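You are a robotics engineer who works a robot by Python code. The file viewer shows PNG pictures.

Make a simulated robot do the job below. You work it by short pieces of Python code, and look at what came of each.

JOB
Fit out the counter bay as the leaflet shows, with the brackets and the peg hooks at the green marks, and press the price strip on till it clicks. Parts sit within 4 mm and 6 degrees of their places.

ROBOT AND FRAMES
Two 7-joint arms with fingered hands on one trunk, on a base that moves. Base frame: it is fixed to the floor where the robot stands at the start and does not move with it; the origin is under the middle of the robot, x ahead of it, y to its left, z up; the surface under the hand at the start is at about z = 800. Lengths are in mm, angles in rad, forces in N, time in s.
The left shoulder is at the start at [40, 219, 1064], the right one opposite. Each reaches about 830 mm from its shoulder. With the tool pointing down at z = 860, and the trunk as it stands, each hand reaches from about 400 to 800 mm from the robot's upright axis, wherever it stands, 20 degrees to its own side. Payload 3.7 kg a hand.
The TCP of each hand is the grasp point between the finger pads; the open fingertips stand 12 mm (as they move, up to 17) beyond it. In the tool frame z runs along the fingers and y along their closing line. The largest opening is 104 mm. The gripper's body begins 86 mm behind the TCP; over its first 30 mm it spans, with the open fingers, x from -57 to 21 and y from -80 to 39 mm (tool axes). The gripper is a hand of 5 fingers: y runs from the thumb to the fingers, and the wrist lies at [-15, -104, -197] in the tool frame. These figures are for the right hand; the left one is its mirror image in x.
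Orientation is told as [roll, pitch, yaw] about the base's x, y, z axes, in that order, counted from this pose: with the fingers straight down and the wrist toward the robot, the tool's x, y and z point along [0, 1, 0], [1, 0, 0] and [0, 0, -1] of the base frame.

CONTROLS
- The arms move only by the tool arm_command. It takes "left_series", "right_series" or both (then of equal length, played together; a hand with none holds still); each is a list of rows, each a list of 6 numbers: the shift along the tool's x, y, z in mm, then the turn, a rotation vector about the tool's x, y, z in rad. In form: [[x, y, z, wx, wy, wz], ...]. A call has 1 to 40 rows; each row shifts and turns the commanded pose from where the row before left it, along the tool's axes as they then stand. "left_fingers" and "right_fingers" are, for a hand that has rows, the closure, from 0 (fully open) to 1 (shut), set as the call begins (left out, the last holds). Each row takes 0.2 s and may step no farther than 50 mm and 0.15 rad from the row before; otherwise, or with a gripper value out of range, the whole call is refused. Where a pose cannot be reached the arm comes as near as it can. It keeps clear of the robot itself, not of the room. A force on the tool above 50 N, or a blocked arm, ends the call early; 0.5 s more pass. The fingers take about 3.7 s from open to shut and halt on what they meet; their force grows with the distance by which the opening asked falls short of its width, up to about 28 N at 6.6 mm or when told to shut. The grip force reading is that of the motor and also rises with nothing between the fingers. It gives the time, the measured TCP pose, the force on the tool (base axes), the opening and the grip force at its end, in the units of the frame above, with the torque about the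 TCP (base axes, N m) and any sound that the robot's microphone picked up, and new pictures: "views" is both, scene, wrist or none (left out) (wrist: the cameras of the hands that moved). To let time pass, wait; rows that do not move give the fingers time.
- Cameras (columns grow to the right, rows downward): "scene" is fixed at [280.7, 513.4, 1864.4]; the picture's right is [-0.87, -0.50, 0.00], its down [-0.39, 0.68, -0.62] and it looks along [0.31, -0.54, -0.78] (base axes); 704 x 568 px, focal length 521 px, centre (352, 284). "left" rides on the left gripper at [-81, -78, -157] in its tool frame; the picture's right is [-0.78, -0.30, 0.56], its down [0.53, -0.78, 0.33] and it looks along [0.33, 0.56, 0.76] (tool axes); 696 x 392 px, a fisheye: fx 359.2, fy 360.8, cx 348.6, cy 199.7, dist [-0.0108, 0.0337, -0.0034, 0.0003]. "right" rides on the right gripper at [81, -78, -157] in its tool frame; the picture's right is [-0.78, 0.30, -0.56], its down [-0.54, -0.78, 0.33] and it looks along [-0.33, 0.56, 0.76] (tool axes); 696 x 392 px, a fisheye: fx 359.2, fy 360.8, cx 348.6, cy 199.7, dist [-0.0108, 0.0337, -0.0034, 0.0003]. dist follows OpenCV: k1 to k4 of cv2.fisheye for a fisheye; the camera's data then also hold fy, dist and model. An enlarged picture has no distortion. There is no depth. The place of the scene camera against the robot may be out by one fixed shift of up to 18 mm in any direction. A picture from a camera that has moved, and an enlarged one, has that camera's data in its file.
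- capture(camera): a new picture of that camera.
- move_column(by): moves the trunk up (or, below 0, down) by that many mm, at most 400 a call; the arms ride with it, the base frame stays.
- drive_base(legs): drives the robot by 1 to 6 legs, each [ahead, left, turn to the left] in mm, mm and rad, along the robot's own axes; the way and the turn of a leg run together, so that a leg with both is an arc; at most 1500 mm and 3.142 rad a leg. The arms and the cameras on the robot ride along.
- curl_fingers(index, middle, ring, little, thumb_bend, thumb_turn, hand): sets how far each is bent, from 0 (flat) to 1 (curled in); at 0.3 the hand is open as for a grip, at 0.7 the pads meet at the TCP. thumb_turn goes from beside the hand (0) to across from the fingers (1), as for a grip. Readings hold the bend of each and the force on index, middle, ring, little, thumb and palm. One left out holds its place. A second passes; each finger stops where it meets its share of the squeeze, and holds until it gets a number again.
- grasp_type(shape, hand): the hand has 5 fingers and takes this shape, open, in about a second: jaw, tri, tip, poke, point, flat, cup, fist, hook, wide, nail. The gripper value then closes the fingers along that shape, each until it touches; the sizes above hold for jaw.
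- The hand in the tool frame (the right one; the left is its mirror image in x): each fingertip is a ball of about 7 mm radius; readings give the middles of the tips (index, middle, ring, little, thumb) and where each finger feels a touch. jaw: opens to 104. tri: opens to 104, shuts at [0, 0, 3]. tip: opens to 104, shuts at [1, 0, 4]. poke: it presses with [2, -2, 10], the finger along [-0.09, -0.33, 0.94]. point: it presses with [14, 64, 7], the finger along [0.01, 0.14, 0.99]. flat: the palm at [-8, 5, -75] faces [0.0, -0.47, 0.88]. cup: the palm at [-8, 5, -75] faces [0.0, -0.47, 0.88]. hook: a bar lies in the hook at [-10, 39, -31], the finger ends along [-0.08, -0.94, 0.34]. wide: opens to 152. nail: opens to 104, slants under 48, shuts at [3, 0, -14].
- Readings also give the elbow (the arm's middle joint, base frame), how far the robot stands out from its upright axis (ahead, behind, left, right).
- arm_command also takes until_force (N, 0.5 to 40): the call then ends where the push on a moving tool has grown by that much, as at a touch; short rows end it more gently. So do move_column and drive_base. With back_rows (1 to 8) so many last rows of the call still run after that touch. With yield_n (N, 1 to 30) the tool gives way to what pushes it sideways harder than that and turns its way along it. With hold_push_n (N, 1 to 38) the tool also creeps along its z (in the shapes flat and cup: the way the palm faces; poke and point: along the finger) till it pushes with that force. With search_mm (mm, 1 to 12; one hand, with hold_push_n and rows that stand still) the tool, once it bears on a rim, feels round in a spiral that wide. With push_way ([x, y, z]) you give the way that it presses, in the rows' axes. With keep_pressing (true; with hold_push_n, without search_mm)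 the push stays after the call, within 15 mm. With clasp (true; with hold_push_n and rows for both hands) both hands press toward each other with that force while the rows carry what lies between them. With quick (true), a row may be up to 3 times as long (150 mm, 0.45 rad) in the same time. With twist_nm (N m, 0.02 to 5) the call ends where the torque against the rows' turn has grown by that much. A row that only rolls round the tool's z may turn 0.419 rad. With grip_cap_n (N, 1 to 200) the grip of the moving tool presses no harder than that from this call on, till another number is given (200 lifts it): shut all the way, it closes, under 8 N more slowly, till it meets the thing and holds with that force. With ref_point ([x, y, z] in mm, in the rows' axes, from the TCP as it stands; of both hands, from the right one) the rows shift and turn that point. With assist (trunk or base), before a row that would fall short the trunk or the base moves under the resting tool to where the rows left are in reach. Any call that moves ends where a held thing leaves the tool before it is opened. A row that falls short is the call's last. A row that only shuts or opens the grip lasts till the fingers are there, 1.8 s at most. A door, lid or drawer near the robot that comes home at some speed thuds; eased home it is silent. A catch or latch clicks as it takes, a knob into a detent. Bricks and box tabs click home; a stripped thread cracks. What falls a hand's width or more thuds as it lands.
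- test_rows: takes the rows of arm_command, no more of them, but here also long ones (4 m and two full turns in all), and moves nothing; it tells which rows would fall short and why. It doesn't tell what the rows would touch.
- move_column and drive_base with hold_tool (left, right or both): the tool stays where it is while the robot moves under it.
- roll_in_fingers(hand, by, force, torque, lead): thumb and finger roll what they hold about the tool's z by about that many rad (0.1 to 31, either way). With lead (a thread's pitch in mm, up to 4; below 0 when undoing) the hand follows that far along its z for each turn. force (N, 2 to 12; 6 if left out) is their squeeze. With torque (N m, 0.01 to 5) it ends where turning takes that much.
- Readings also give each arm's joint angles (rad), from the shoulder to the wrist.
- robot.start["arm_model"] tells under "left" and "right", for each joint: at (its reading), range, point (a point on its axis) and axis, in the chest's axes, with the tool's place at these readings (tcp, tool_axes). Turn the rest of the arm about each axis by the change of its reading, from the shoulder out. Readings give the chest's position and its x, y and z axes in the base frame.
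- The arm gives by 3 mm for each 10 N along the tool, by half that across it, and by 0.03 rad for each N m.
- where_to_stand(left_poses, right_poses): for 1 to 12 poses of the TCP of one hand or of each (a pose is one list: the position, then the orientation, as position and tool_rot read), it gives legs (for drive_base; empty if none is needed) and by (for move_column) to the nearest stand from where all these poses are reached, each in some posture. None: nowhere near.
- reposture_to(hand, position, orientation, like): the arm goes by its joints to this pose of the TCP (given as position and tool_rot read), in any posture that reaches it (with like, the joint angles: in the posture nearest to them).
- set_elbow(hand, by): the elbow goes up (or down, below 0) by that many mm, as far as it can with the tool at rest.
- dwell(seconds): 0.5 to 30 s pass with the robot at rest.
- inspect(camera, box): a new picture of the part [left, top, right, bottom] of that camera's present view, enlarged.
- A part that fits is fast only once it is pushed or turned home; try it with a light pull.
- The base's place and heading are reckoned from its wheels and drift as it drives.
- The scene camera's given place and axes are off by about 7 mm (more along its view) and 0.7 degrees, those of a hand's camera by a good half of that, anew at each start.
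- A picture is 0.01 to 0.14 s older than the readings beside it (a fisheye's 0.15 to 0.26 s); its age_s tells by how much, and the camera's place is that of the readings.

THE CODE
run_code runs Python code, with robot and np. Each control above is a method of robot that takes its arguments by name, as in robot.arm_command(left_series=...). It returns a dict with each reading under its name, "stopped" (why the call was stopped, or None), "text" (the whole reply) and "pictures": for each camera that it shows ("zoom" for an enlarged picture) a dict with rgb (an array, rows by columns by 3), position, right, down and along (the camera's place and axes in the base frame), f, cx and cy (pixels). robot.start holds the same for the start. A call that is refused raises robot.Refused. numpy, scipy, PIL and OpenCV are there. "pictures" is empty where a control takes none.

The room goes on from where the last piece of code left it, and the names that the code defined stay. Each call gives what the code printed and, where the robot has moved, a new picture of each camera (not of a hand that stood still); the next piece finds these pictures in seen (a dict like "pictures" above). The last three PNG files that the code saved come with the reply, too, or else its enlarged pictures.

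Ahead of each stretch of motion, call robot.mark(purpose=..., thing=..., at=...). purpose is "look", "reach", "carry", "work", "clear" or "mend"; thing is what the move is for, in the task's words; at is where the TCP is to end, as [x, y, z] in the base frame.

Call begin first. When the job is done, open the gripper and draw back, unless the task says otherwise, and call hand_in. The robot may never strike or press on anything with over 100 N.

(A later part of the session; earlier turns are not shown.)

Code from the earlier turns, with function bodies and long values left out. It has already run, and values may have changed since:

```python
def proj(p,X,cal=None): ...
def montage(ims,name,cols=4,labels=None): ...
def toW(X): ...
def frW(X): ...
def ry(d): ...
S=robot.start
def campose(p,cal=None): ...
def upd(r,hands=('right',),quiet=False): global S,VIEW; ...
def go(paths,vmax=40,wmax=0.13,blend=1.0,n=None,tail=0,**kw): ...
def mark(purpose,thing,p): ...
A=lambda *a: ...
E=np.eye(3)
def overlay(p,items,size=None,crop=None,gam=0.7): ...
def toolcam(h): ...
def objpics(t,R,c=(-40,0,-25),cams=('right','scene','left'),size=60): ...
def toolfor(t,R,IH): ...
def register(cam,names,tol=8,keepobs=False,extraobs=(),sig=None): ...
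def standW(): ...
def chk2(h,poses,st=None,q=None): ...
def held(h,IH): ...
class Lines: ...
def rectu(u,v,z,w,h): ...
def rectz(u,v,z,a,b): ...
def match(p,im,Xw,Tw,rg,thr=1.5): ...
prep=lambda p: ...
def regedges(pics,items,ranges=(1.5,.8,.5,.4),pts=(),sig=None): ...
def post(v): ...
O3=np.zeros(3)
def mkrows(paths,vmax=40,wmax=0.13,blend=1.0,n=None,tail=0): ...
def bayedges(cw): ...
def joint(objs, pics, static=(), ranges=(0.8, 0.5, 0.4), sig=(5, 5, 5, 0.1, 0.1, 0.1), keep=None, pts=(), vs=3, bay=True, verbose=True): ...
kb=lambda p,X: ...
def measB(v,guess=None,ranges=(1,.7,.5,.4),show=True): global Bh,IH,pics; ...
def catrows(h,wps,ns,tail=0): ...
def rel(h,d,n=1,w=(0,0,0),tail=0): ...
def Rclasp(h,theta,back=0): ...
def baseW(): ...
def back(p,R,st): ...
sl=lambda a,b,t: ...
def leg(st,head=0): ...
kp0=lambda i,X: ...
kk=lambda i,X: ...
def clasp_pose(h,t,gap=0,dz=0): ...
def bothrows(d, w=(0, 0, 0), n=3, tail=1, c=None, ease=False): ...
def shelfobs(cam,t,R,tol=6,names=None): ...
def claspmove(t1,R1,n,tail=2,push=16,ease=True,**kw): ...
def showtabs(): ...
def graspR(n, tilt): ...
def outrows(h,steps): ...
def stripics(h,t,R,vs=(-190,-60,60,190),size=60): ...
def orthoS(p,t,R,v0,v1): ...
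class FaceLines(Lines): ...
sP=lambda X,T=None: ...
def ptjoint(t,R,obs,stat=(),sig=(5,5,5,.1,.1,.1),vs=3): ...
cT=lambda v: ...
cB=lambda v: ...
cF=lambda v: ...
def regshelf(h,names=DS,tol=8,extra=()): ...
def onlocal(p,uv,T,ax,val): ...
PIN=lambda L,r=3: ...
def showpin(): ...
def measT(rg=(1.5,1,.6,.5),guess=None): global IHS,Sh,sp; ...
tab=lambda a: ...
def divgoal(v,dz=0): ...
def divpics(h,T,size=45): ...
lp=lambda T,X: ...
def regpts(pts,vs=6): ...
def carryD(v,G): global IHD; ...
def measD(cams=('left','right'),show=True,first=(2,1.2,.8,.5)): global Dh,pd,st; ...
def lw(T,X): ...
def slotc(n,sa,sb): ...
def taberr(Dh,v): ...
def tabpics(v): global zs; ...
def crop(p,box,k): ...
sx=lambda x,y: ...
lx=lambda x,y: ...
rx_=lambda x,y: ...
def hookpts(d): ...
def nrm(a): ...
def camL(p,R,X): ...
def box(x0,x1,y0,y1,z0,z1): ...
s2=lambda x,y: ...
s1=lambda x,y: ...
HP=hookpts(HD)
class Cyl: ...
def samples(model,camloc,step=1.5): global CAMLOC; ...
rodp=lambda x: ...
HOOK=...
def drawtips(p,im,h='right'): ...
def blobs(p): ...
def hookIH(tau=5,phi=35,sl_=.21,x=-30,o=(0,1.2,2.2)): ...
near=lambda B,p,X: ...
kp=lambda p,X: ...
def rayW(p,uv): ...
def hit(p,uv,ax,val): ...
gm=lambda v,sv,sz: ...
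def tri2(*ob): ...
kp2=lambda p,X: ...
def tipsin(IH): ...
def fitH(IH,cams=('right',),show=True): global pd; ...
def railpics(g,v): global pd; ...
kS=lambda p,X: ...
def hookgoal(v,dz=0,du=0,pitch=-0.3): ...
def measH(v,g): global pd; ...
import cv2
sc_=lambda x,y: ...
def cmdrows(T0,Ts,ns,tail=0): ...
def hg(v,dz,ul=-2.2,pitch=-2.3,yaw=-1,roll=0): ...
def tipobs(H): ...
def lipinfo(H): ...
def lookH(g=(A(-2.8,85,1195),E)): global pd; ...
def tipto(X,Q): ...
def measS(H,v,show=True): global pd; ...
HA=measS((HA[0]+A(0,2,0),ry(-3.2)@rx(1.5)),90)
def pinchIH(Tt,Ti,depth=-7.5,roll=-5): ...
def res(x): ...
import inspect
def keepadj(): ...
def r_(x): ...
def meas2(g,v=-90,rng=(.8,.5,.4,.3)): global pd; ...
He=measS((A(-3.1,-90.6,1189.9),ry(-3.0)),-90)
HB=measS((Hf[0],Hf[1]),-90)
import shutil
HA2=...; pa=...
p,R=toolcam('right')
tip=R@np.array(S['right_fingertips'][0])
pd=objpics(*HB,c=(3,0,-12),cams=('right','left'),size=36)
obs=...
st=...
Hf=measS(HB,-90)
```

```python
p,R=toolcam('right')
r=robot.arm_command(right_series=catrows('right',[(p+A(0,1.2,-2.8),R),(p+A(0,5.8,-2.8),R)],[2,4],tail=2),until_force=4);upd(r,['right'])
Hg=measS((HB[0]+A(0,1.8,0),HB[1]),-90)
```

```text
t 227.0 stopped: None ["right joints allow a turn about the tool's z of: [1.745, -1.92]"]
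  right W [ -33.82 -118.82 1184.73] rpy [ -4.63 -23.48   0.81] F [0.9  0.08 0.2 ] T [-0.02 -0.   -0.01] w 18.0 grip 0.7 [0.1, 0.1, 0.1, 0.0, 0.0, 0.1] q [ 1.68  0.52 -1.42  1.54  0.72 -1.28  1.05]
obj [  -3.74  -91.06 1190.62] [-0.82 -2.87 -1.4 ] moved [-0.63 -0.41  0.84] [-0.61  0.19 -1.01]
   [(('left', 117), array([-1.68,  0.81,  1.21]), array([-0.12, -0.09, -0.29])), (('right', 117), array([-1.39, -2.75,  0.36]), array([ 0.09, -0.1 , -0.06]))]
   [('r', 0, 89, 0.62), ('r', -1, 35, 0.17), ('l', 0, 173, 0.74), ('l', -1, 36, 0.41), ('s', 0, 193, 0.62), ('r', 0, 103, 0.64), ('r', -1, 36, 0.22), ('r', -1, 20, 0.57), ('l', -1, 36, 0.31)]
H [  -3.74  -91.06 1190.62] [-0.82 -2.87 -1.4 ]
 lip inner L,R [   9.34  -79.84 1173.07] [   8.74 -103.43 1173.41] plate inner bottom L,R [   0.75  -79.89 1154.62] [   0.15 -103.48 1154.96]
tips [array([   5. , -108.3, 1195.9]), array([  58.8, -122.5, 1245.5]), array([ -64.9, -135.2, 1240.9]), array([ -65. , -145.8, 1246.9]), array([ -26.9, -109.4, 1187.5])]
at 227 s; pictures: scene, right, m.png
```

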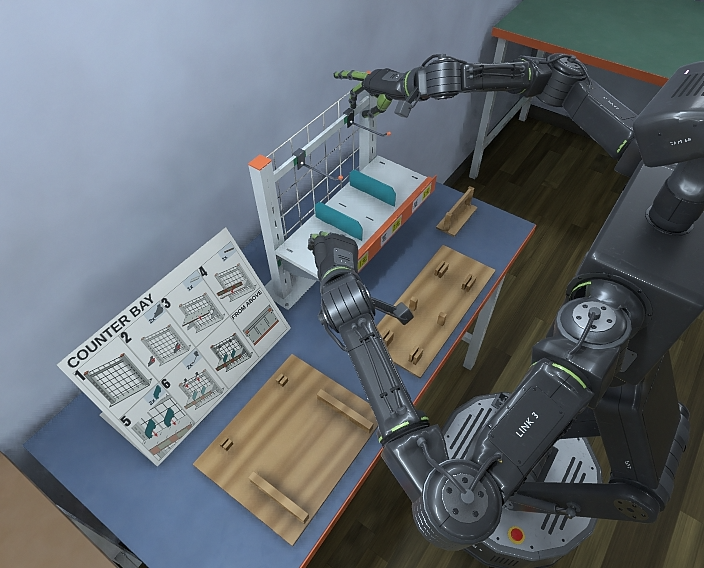

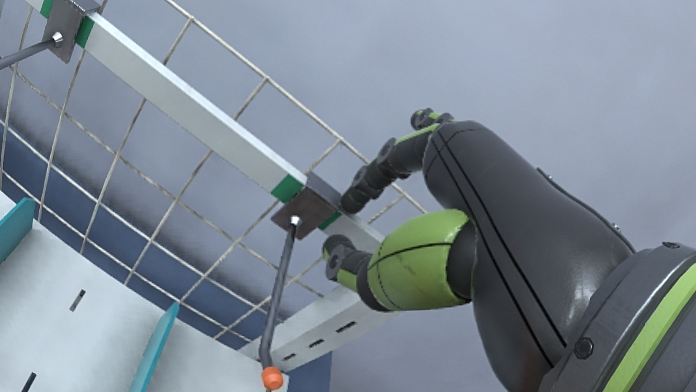

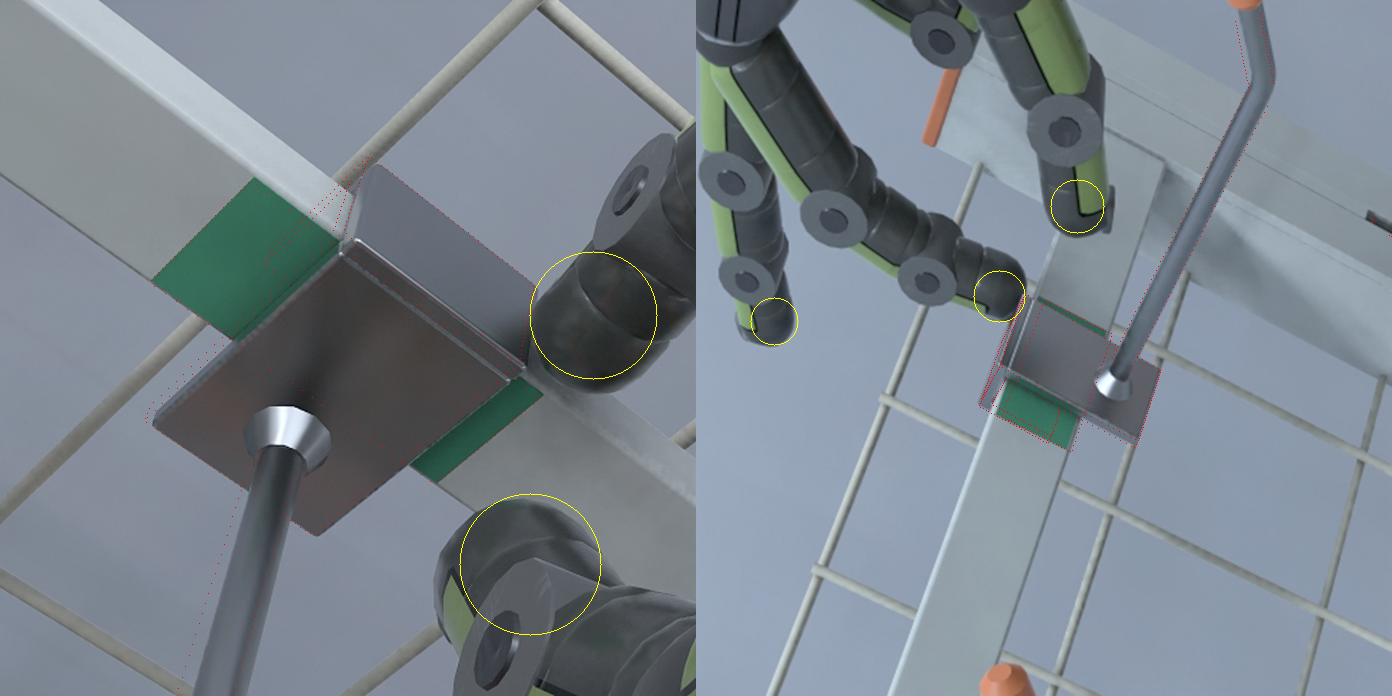

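```python
p,R=toolcam('right')
r=robot.arm_command(right_series=catrows('right',[(p+A(0,0.2,-1.2),R),(p+A(0,2.0,-1.3),R)],[1,2],tail=2),until_force=4);upd(r,['right'])
Hg=measS((HB[0]+A(0,1.5,0),HB[1]),-90)
```

```text
t 228.5 stopped: None ["right joints allow a turn about the tool's z of: [1.745, -1.92]"]
  right W [ -34.41 -115.16 1184.13] rpy [ -4.51 -23.6    0.75] F [ 0.52 -0.16  1.5 ] T [ 0.03 -0.05 -0.03] w 18.9 grip 0.3 [0.7, 0.1, 0.1, 0.0, 0.1, 0.1] q [ 1.68  0.52 -1.42  1.54  0.72 -1.28  1.06]
obj [  -2.17  -91.69 1188.51] [-0.36 -2.82 -1.89] moved [ 0.94 -0.73 -1.28] [-0.14  0.24 -1.47]
   [(('left', 118), array([-2.41,  1.38,  2.06]), array([-0.1 , -0.06,  0.22])), (('right', 118), array([-1.34, -2.86,  0.25]), array([ 0.05, -0.04, -0.04]))]
   [('r', 0, 52, 1.38), ('r', -1, 35, 0.21), ('l', 0, 162, 0.55), ('l', -1, 43, 0.95), ('s', 0, 167, 0.98), ('r', 0, 63, 0.83), ('r', -1, 35, 0.23), ('r', -1, 17, 0.29), ('l', -1, 41, 0.23)]
H [  -2.17  -91.69 1188.51] [-0.36 -2.82 -1.89]
 lip inner L,R [  10.99  -80.43 1171.04] [  10.2  -104.01 1171.19] plate inner bottom L,R [   2.38  -80.25 1152.6 ] [   1.6  -103.84 1152.74]
tips [array([   5.2, -104.2, 1192.3]), array([  58.3, -120.3, 1243.4]), array([ -65.5, -132.8, 1238.9]), array([ -65.6, -143.4, 1245. ]), array([ -27.5, -107. , 1185.4])]
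at 229 s; pictures: scene, m.png
```

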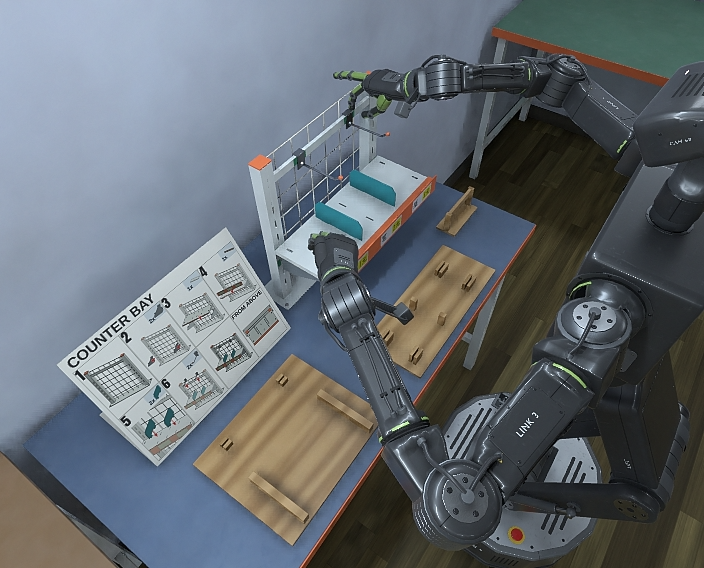

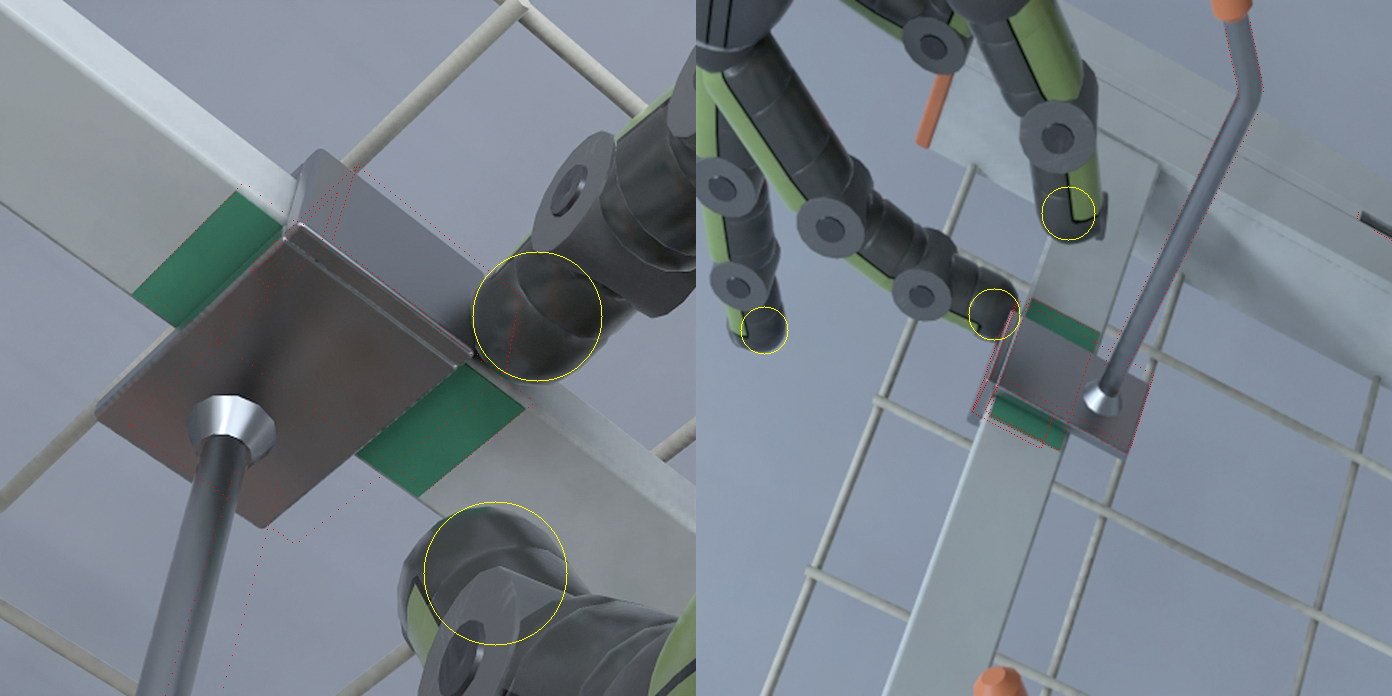

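```python
obs=[(pd[0],HP['FL'],(297,223)),(pd[0],HP['BL'],(321,147)),(pd[0],HP['fL'],(94,414)),(pd[0],HP['fR'],(263,529)),(pd[0],HP['FR'],(474,353)),
 (pd[1],HP['fL'],(1127-696,452)),(pd[1],HP['fR'],(1149-696,383)),(pd[1],HP['BL'],(968-696,417))]
st=[(gm(-90,1,1),pd[0],np.array((237,189.))),(gm(-90,1,-1),pd[0],np.array((132,295.))),(gm(-90,-1,-1),pd[0],np.array((419,497.))),(gm(-90,-1,1),pd[0],np.array((526,408.))),
 (gm(-90,-1,1),pd[1],np.array((1032-696,296.))),(gm(-90,-1,-1),pd[1],np.array((1100-696,332.))),(gm(-90,1,1),pd[1],np.array((988-696,415.))),(gm(-90,1,-1),pd[1],np.array((1059-696,451.)))]
Hf=ptjoint(*HB,obs,st,sig=(.5,5,.5,.03,.03,.03));lipinfo(Hf)
Hg=measS(Hf,-90)
```

```text
pt res 5.2
H [  -2.92  -87.55 1189.64] [-0.28 -2.46 -0.13]
 lip inner L,R [   9.77  -75.86 1172.11] [   9.71  -99.46 1172.22] plate inner bottom L,R [   1.05  -75.93 1153.72] [   0.99  -99.53 1153.83]
obj [  -3.21  -87.32 1189.75] [-0.11 -2.51 -0.05] moved [-0.29  0.23  0.12] [ 0.17 -0.05  0.09]
   [(('left', 118), array([-2.33,  1.16,  2.01]), array([-0.08, -0.05, -0.07])), (('right', 118), array([-0.6 , -3.41, -0.13]), array([0.09, 0.01, 0.19]))]
   [('r', 0, 133, 0.65), ('r', -1, 32, 0.28), ('l', 0, 180, 0.53), ('l', -1, 34, 0.5), ('s', 0, 200, 0.73), ('r', 0, 136, 0.38), ('r', -1, 35, 0.26), ('r', -1, 19, 1.18), ('l', -1, 41, 0.24)]
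H [  -3.21  -87.32 1189.75] [-0.11 -2.51 -0.05]
 lip inner L,R [   9.47  -75.56 1172.27] [   9.45  -99.16 1172.31] plate inner bottom L,R [   0.77  -75.59 1153.87] [   0.75  -99.19 1153.91]
tips [array([   5.3, -104.3, 1193.4]), array([  58.2, -120.6, 1244.6]), array([ -65.5, -132.9, 1239.8]), array([ -65.7, -143.5, 1245.9]), array([ -27.4, -107.1, 1186.5])]
at 229 s; pictures: m.png
```

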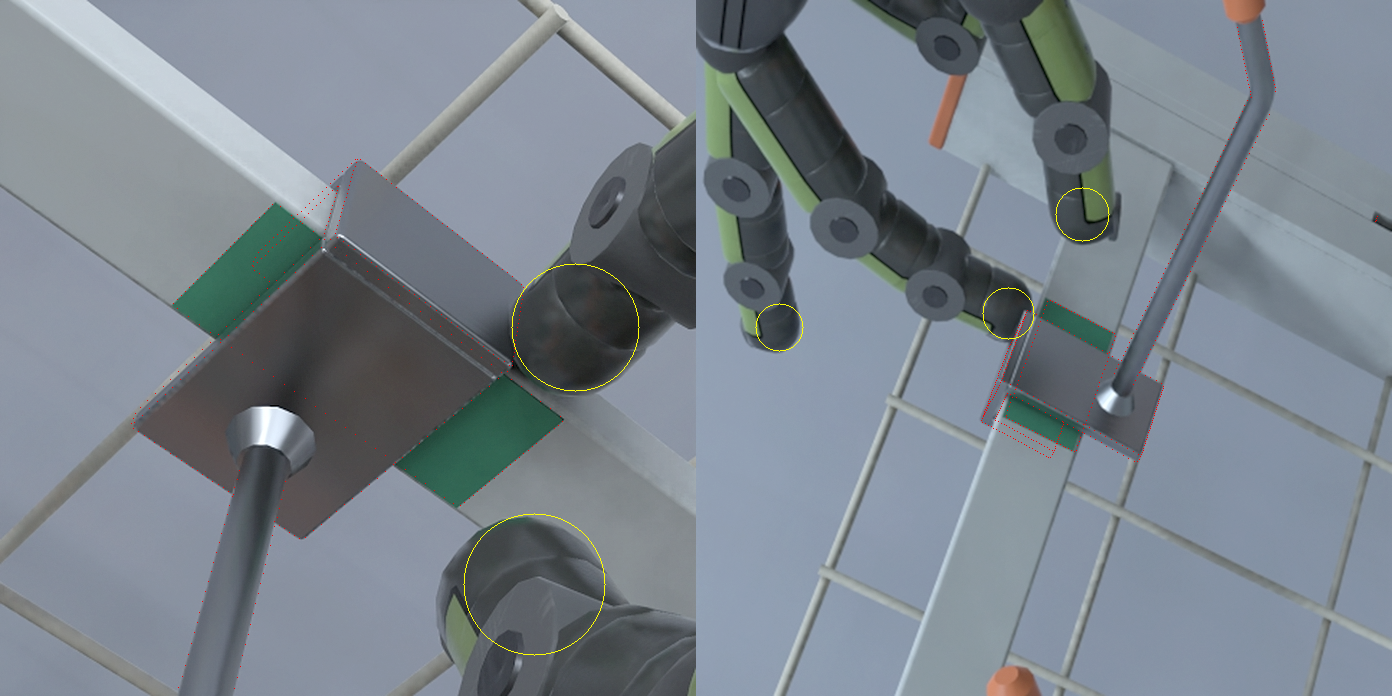

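```python
p,R=toolcam('right');tip=R@np.array(S['right_fingertips'][0])
mark('mend','peg hook',A(4.5,-95.5,1196)-tip)
w=[(A(5,-104.8,1200.5)-tip,R),(A(4.5,-92.5,1201)-tip,R),(A(4.5,-93,1194)-tip,R)]
r=robot.arm_command(right_series=catrows('right',w,[2,3,4],tail=2),until_force=2.5);upd(r,['right'])
Hh=measS(Hg,-90)
```

```text
t 231.2 stopped: None ["right joints allow a turn about the tool's z of: [1.745, -1.92]"]
  right W [ -35.74 -103.22 1184.72] rpy [ -4.51 -23.71   0.75] F [-0.85 -0.58  2.1 ] T [-0.02 -0.05  0.  ] w 19.0 grip 1.0 [2.2, 0.1, 0.0, 0.1, 0.0, 0.0] q [ 1.68  0.49 -1.41  1.54  0.7  -1.3   1.07]
obj [  -3.43  -87.01 1190.57] [ 0.03 -1.9  -0.1 ] moved [-0.21  0.3   0.82] [ 0.13  0.61 -0.05]
   [(('left', 119), array([-2.68,  0.98,  1.23]), array([-0.12,  0.05, -0.35])), (('right', 119), array([ 1.83, -2.38, -1.  ]), array([ 0.38, -0.36, -0.15]))]
   [('r', 0, 126, 0.6), ('r', -1, 30, 0.3), ('l', 0, 180, 0.74), ('l', -1, 35, 0.69), ('s', 0, 197, 0.99), ('r', 0, 133, 0.52), ('r', -1, 31, 0.22), ('r', -1, 38, 1.01), ('l', -1, 39, 0.48)]
H [  -3.43  -87.01 1190.57] [ 0.03 -1.9  -0.1 ]
 lip inner L,R [   9.08  -75.23 1172.98] [   9.04  -98.83 1172.97] plate inner bottom L,R [   0.18  -75.2  1154.68] [   0.14  -98.8  1154.67]
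tips [array([   3. ,  -94.7, 1197. ]), array([  56.1, -108.5, 1247.5]), array([ -67.5, -121.9, 1242.8]), array([ -67.6, -132.5, 1248.8]), array([ -29.6,  -95.7, 1189.5])]
at 231 s; pictures: scene, right, m.png
```

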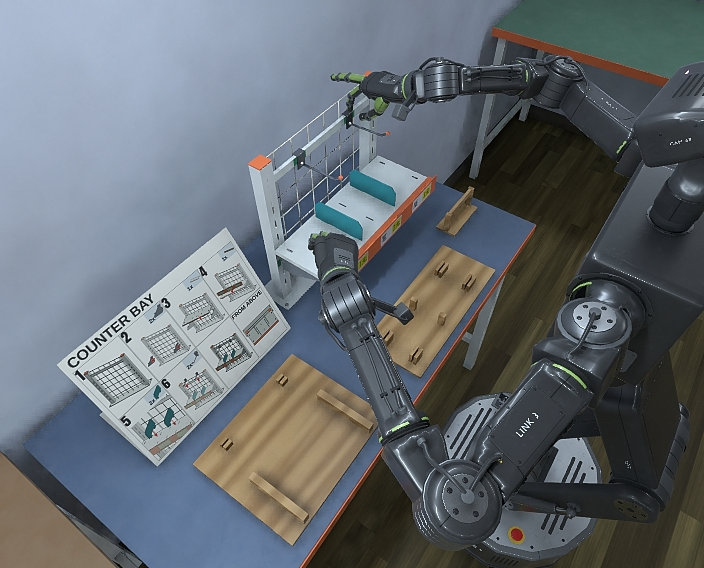

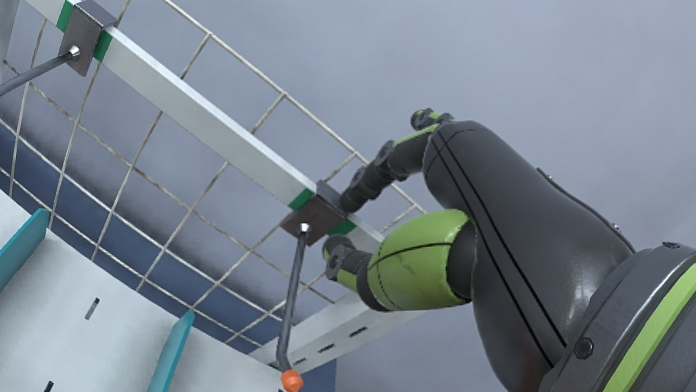

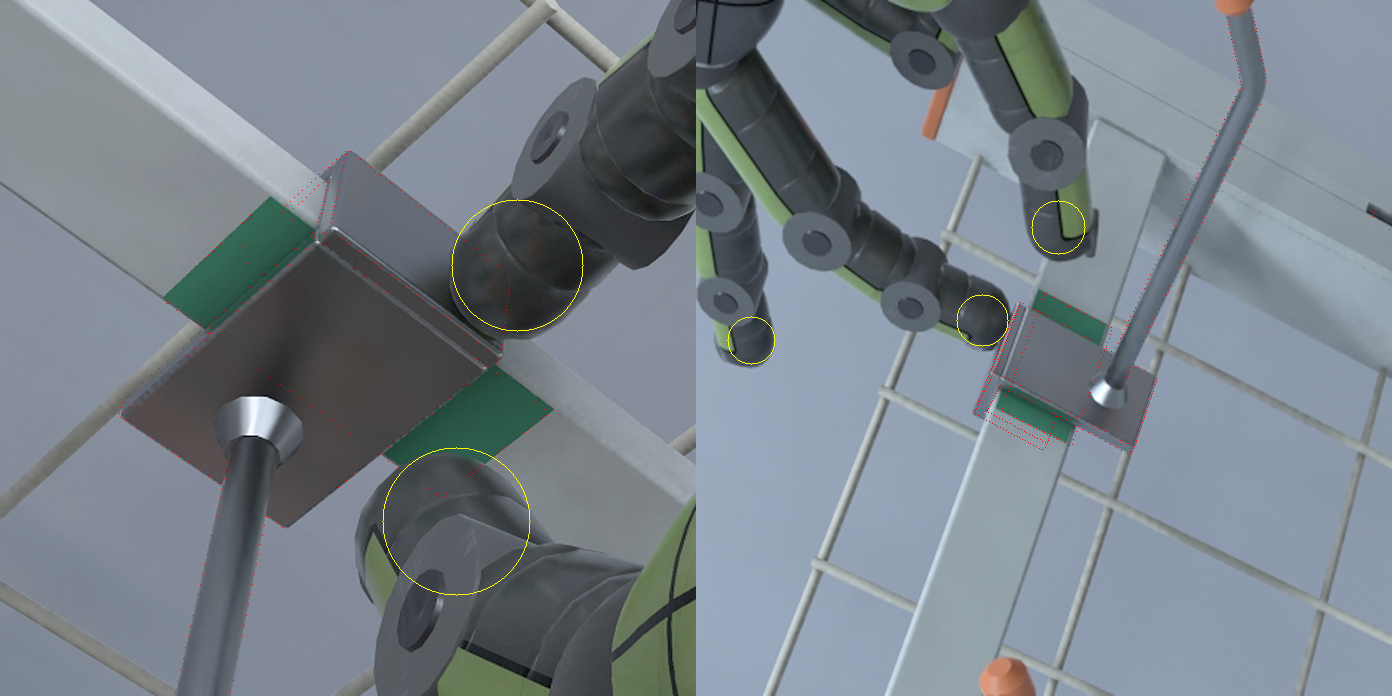

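```python
r=robot.arm_command(right_series=rel('right',(0,-3.0,0),3,tail=2),until_force=6);upd(r,['right'])
Hi=measS((Hh[0]+A(0,-1.5,-0.5),Hh[1]),-90)
```

```text
t 232.9 stopped: None ["right joints allow a turn about the tool's z of: [1.745, -1.92]"]
  right W [ -35.66 -106.83 1183.42] rpy [ -4.51 -23.6    0.75] F [ 0.13 -0.29  1.2 ] T [ 0.   -0.01 -0.02] w 22.0 grip 1.0 [0.6, 0.1, 0.0, 0.1, 0.1, 0.0] q [ 1.67  0.49 -1.41  1.54  0.7  -1.29  1.07]
obj [  -2.4   -87.92 1190.04] [ 0.75 -1.01 -0.43] moved [ 1.03  0.6  -0.03] [ 0.73  0.89 -0.3 ]
   [(('left', 120), array([-1.94,  1.36,  2.7 ]), array([-0.  , -0.1 , -0.07])), (('right', 120), array([ 1.15, -3.1 , -0.76]), array([ 0.37, -0.15, -0.26]))]
   [('r', 0, 114, 1.09), ('r', -1, 33, 0.47), ('l', 0, 180, 0.65), ('l', -1, 36, 0.44), ('s', 0, 167, 0.87), ('r', 0, 130, 0.71), ('r', -1, 37, 0.17), ('r', -1, 38, 0.54), ('l', -1, 41, 0.26)]
H [  -2.4   -87.92 1190.04] [ 0.75 -1.01 -0.43]
 lip inner L,R [   9.9   -75.97 1172.41] [   9.73  -99.57 1172.1 ] plate inner bottom L,R [   0.72  -75.67 1154.25] [   0.55  -99.27 1153.94]
tips [array([   4.6,  -96.3, 1198.6]), array([  56.2, -111.7, 1246.8]), array([ -67.5, -124.9, 1242. ]), array([ -67.6, -135.4, 1248. ]), array([ -29.5,  -98.9, 1188.6])]
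at 233 s; pictures: scene, right, m.png
```

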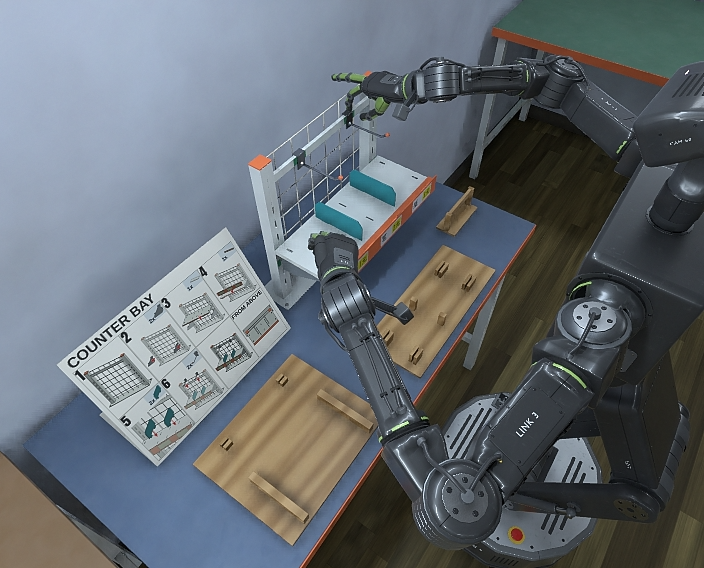

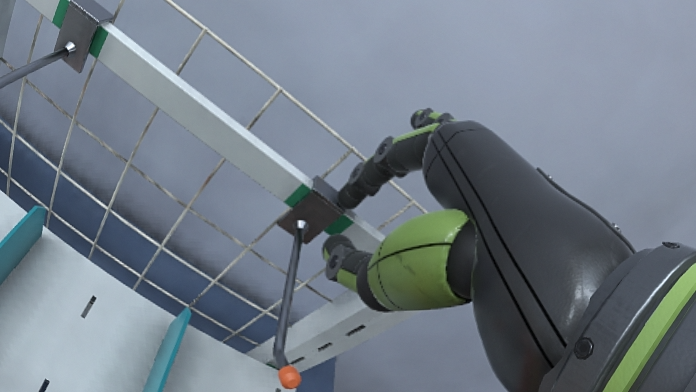

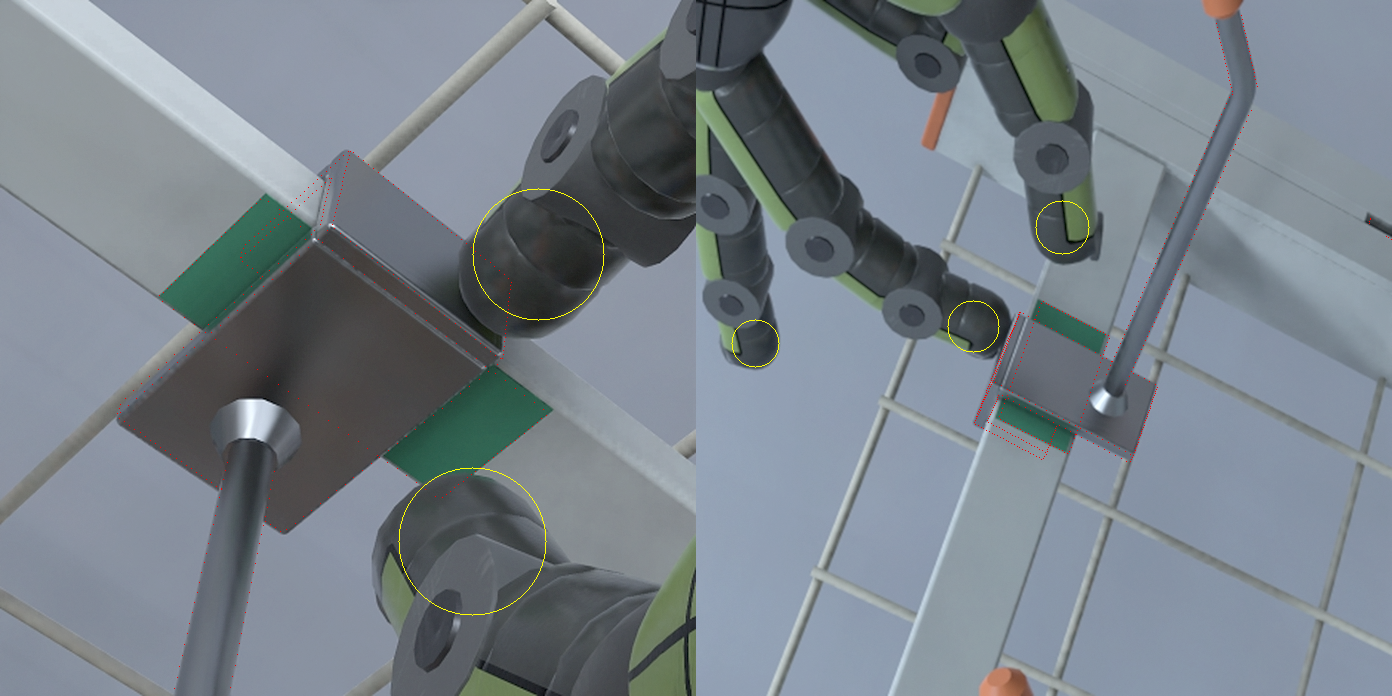

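```python
r=robot.arm_command(right_series=rel('right',(0,-1.9,-0.4),2,tail=2),until_force=6);upd(r,['right'])
Hj=measS((A(-2.8,-89.3,1190),ry(-1)),-90)
```

```text
t 234.2 stopped: None ["right joints allow a turn about the tool's z of: [1.745, -1.92]"]
  right W [ -35.31 -107.5  1182.12] rpy [ -4.46 -23.54   0.64] F [ 0.26 -0.68  0.7 ] T [ 0.04 -0.06  0.  ] w 23.5 grip 0.7 [1.1, 0.0, 0.0, 0.0, 0.0, 0.1] q [ 1.67  0.5  -1.41  1.54  0.7  -1.29  1.06]
obj [  -3.09  -88.95 1190.43] [-0.04 -0.96 -1.54] moved [-0.29  0.35  0.43] [-0.04  0.04 -1.55]
   [(('left', 121), array([-1.94,  0.28,  1.41]), array([-0.1 , -0.09, -0.18])), (('right', 121), array([ 1.04, -2.16, -0.97]), array([ 0.34, -0.27,  0.01]))]
   [('r', 0, 66, 1.08), ('r', -1, 35, 0.5), ('l', 0, 167, 0.72), ('l', -1, 36, 0.5), ('s', 0, 144, 0.96), ('r', 0, 87, 1.09), ('r', -1, 41, 0.26), ('r', -1, 41, 1.05), ('l', -1, 38, 0.25)]
H [  -3.09  -88.95 1190.43] [-0.04 -0.96 -1.54]
 lip inner L,R [   9.43  -77.49 1172.62] [   8.79 -101.09 1172.64] plate inner bottom L,R [   0.24  -77.26 1154.47] [  -0.4  -100.85 1154.48]
tips [array([   6.7,  -98. , 1197.8]), array([  56.4, -113.6, 1245.1]), array([ -67.3, -126.7, 1240.1]), array([ -67.4, -137.3, 1246.2]), array([ -29.2, -100.5, 1186.9])]
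at 234 s; pictures: scene, m.png
```

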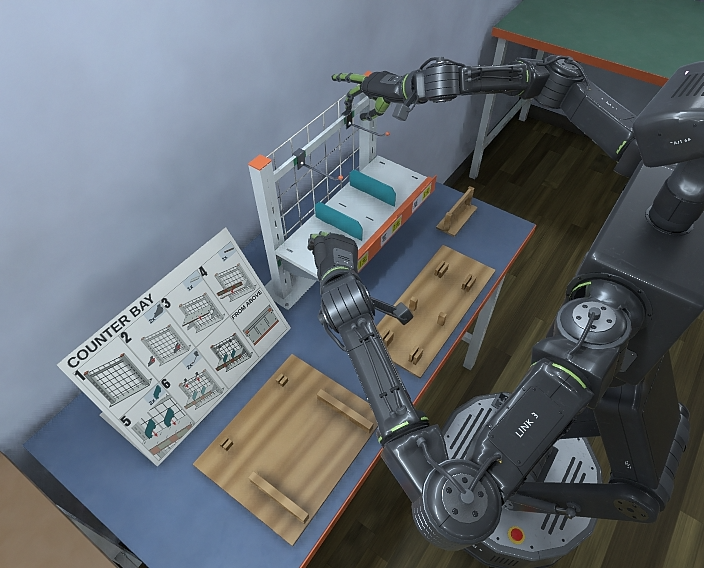

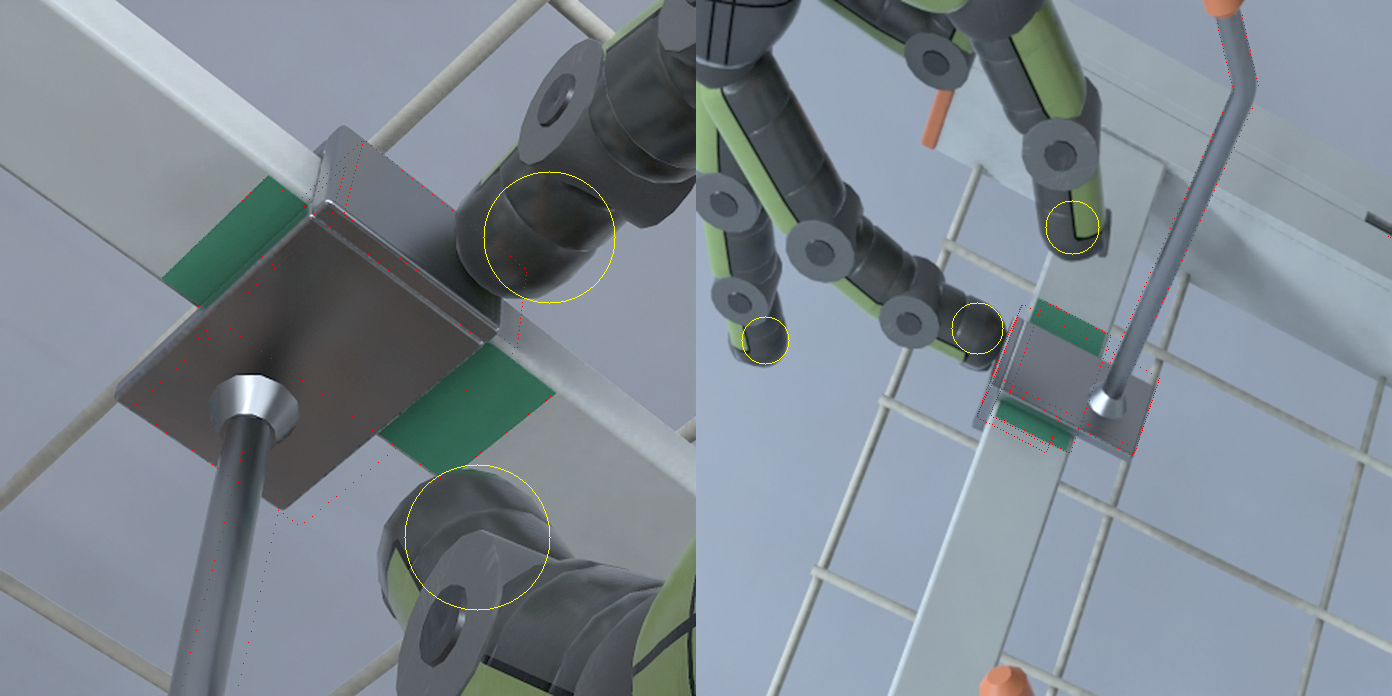

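```python
import io,contextlib
def hookv(vs=np.arange(-93,-84.9,1.0),show=True):
    global pd
    keepadj()
    g=(A(-3,-90,1190),ry(-2))
    pd=objpics(*g,c=(3,0,-12),cams=('right','left'),size=36)
    pr=objpics(O3,E,c=(0,90,1178),cams=('right','left'),size=45)
    joint([],pd+pr,bay=True,ranges=(4,2,1.2,.8,.5),verbose=False)
    ims=[prep(p) for p in pd];out=[]
    for v in np.arange(-95,-83,0.25):
        t,R=A(-3,v,1189.9),ry(-1.8);sc=[]
        for p in pd:
            im=cv2.GaussianBlur(p['rgb'].astype(np.float32),(0,0),1.0);s=0
            for k,sg in (('FR',-1),):
                for z in np.arange(-5,-34,-1.):
                    a=proj(p,frW(t+R@A(0,sg*11.8+0.4,z)));b=proj(p,frW(t+R@A(0,sg*11.8-0.4,z)))
                    s+=np.abs(cv2.getRectSubPix(im,(1,1),tuple(map(float,a)))-cv2.getRectSubPix(im,(1,1),tuple(map(float,b)))).sum()
            sc.append(s)
        out.append([v]+sc)
    out=np.array(out);v0=out[np.argmax(out[:,2]),0];print('edge v: right',out[np.argmax(out[:,1]),0],'left',v0)
    H=joint([(HOOK,A(-3,v0,1189.9),ry(-1.8))],pd+pr,bay=True,ranges=(1.5,1.2,.8,.5,.4,.3),sig=(.5,3,1,.05,.02,.02),verbose=False)[0];lipinfo(H)
    montage([drawtips(p,overlay(p,[(HOOK,*H),(bayedges(toW(campose(p)[0])),O3,E)])) for p in pd[:2]],'m.png',2)
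    return H
Hj=hookv();print(S['right_bend'],S['right_touch'],S['right_fingertips'][0])
```

```text
edge v: right -86.5 left -94.25
H [  -3.25  -95.14 1189.76] [ 3.3  -1.09 -1.32]
 lip inner L,R [   9.27  -82.61 1172.7 ] [   8.76 -106.16 1171.34] plate inner bottom L,R [   0.14  -81.36 1154.55] [  -0.37 -104.91 1153.2 ]
[0.44, 0.0, 1.0, 1.0, 0.79, 1.0] [[10.6, 42.0, 10.1], None, None, None, None] [7.5, 41.0, 3.0]
at 234 s; pictures: m.png
```

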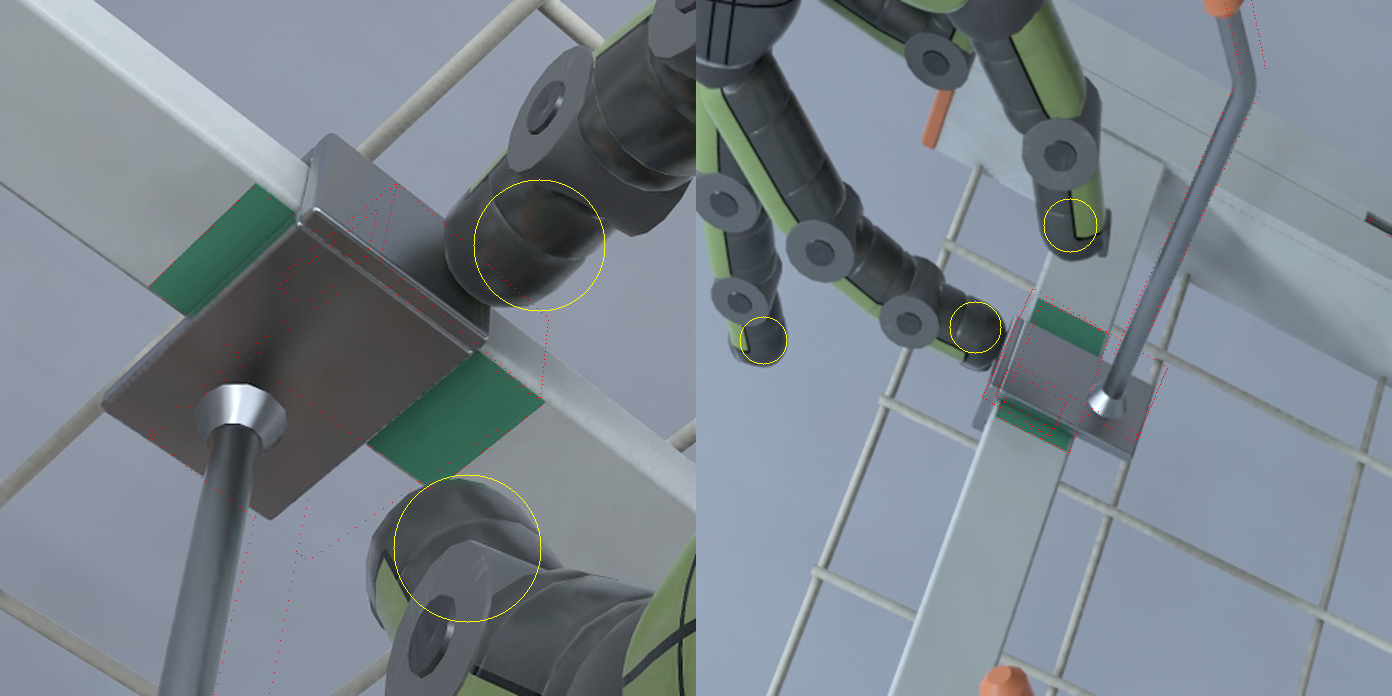

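```python
src=inspect.getsource(hookv).replace("v0=out[np.argmax(out[:,2]),0]","v0=out[np.argmax(out[:,1]),0]");exec(src)
r=robot.arm_command(right_series=rel('right',(0,-0.8,2.2),2,tail=2),until_force=6);upd(r,['right'])
Hk=hookv();print(S['right_bend'],S['right_touch'],S['right_fingertips'][0]);pt,Rt=toolcam('right');print(pt+Rt@np.array(S['right_fingertips'][0]))
```

```text
t 235.5 stopped: None ["right joints allow a turn about the tool's z of: [1.745, -1.92]"]
  right W [ -34.51 -109.95 1185.32] rpy [ -4.46 -23.54   0.64] F [ 0.02  0.91 -0.1 ] T [-0.    0.03 -0.04] w 23.0 grip 0.1 [0.0, 0.0, 0.0, 0.0, 0.0, 0.0] q [ 1.68  0.5  -1.41  1.54  0.71 -1.29  1.06]
edge v: right -95.0 left -95.0
H [  -3.29  -95.51 1189.48] [ 2.89 -2.18 -1.9 ]
 lip inner L,R [   9.67  -83.24 1172.56] [   8.94 -106.8  1171.37] plate inner bottom L,R [   0.9   -82.04 1154.24] [   0.16 -105.6  1153.05]
[0.45, 0.0, 1.0, 1.0, 0.79, 1.0] [[10.6, 42.0, 10.1], None, None, None, None] [5.2, 39.3, 2.7]
[   5.74 -100.09 1199.27]
at 236 s; pictures: scene, right, m.png
```

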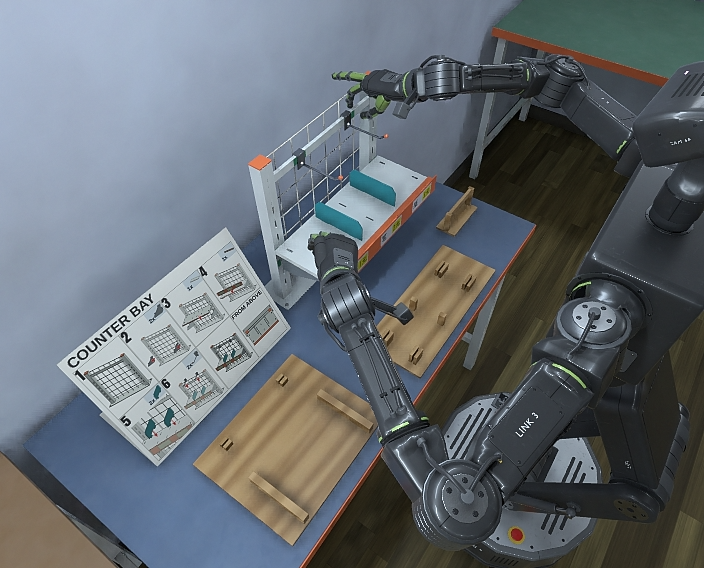

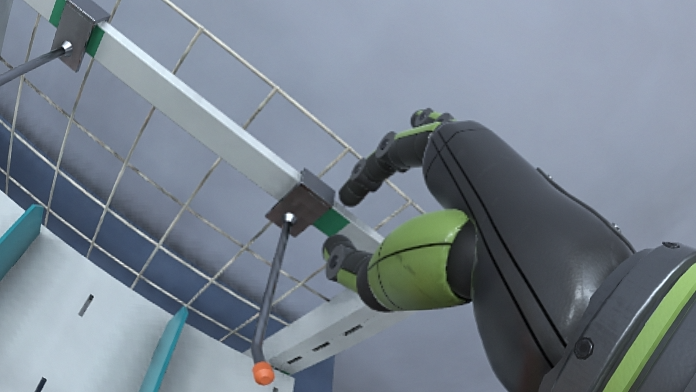

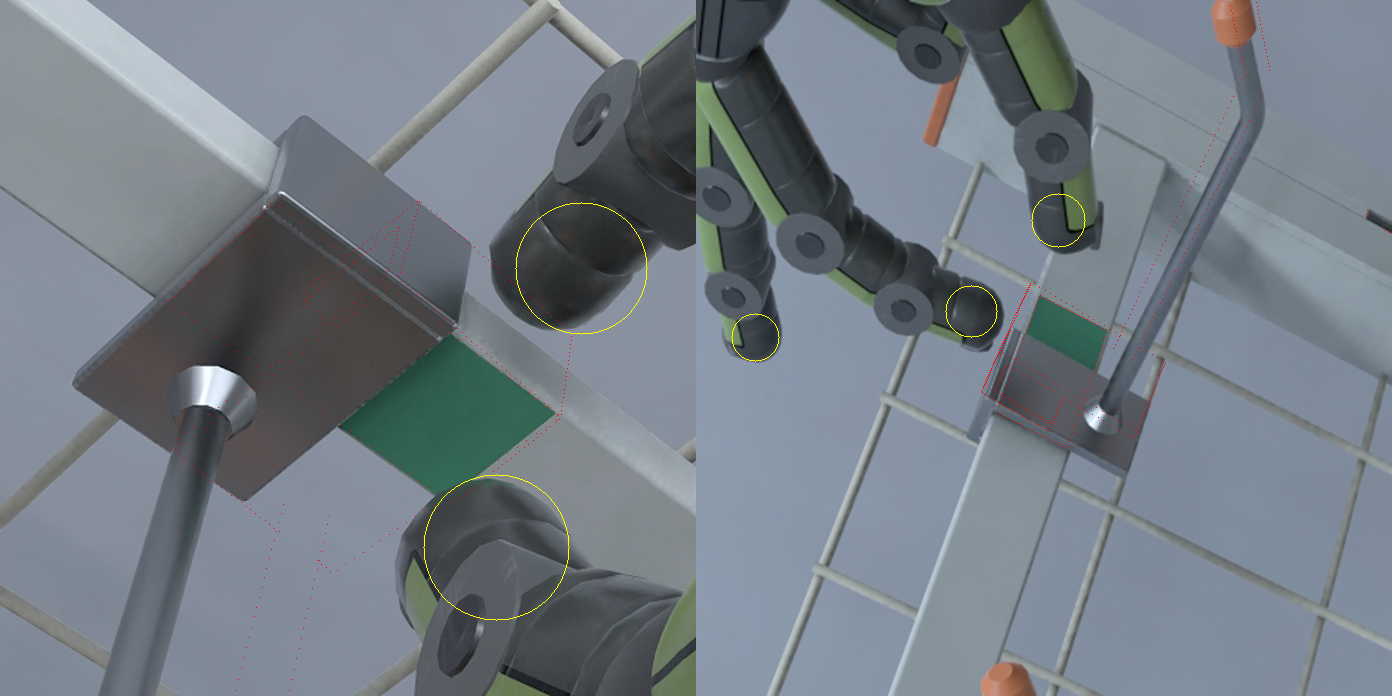

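```python
print('real tip',tri2((pd[0],(556,264)),(pd[1],(977-696,323))))
src=src.replace("np.arange(-95,-83,0.25)","np.arange(-95,-78,0.25)");exec(src)
Hk=hookv()
z1=objpics(*Hk,c=(3,-15,5),cams=('right',),size=25)[0]['rgb'];z2=objpics(*Hk,c=(3,-15,5),cams=('right',),size=25)[0]['rgb'];print(np.abs(z1.astype(int)-z2).mean())
```

```text
real tip [   6.44  -98.19 1197.24]
edge v: right -80.25 left -80.25
H [  -3.33  -79.93 1190.06] [-0.1  -1.94 -0.93]
 lip inner L,R [   9.36  -68.36 1172.45] [   8.98  -91.96 1172.49] plate inner bottom L,R [   0.48  -68.25 1154.14] [   0.09  -91.85 1154.18]
5.969195897740785
at 236 s; pictures: m.png
```

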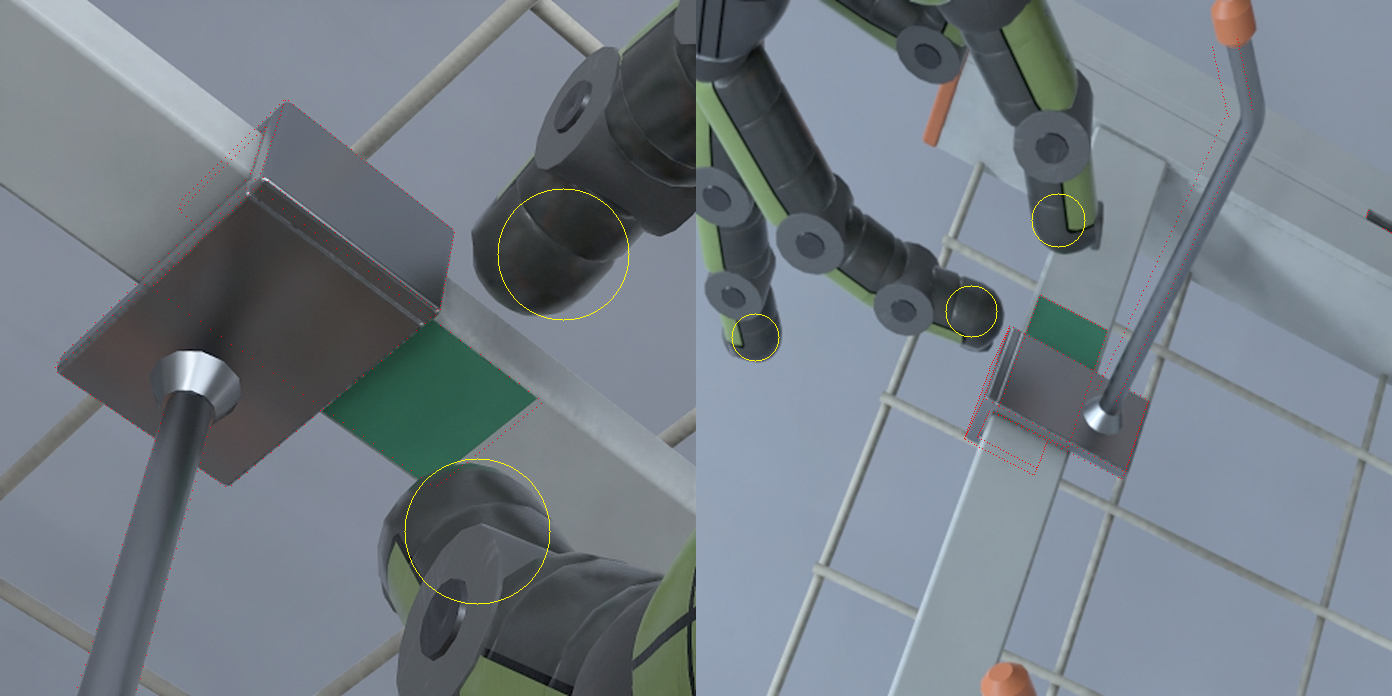

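```python
p,R=toolcam('right');tip=A(6.4,-98.2,1197.2)-p
mark('mend','peg hook',A(5,-72.8,1194.8)-tip)
w=[(A(6,-98,1203)-tip,R),(A(5,-60,1203)-tip,R),(A(5,-59.5,1194.8)-tip,R),(A(5,-70,1194.8)-tip,R)]
r=robot.arm_command(right_series=catrows('right',w,[1,4,2,5],tail=2),until_force=4);upd(r,['right'])
Hl=hookv();print(S['right_bend'],S['right_touch'],S['right_fingertips'][0]);pt,Rt=toolcam('right');print(pt+Rt@np.array(S['right_fingertips'][0]),pt+tip)
```

```text
t 239.6 stopped: None ["right joints allow a turn about the tool's z of: [1.571, -1.92]"]
  right W [ -37.54  -81.4  1184.3 ] rpy [ -4.46 -23.54   0.64] F [-0.51  0.06  0.6 ] T [0.01 0.03 0.03] w 18.2 grip 0.1 [0.0, 0.0, 0.0, 0.0, 0.1, 0.1] q [ 1.69  0.43 -1.42  1.51  0.7  -1.32  1.1 ]
edge v: right -89.5 left -89.5
H [  -2.86  -89.69 1190.82] [-0.1  -1.98 -1.67]
 lip inner L,R [  10.    -78.29 1173.22] [   9.31 -101.88 1173.26] plate inner bottom L,R [   1.13  -78.06 1154.9 ] [   0.44 -101.65 1154.94]
[0.48, 0.0, 1.0, 1.0, 0.79, 1.0] [[10.6, 42.0, 10.1], None, None, None, None] [7.3, 36.2, 3.5]
[   0.02  -70.43 1197.23] [   3.31  -70.62 1197.23]
at 240 s; pictures: scene, right, m.png
```

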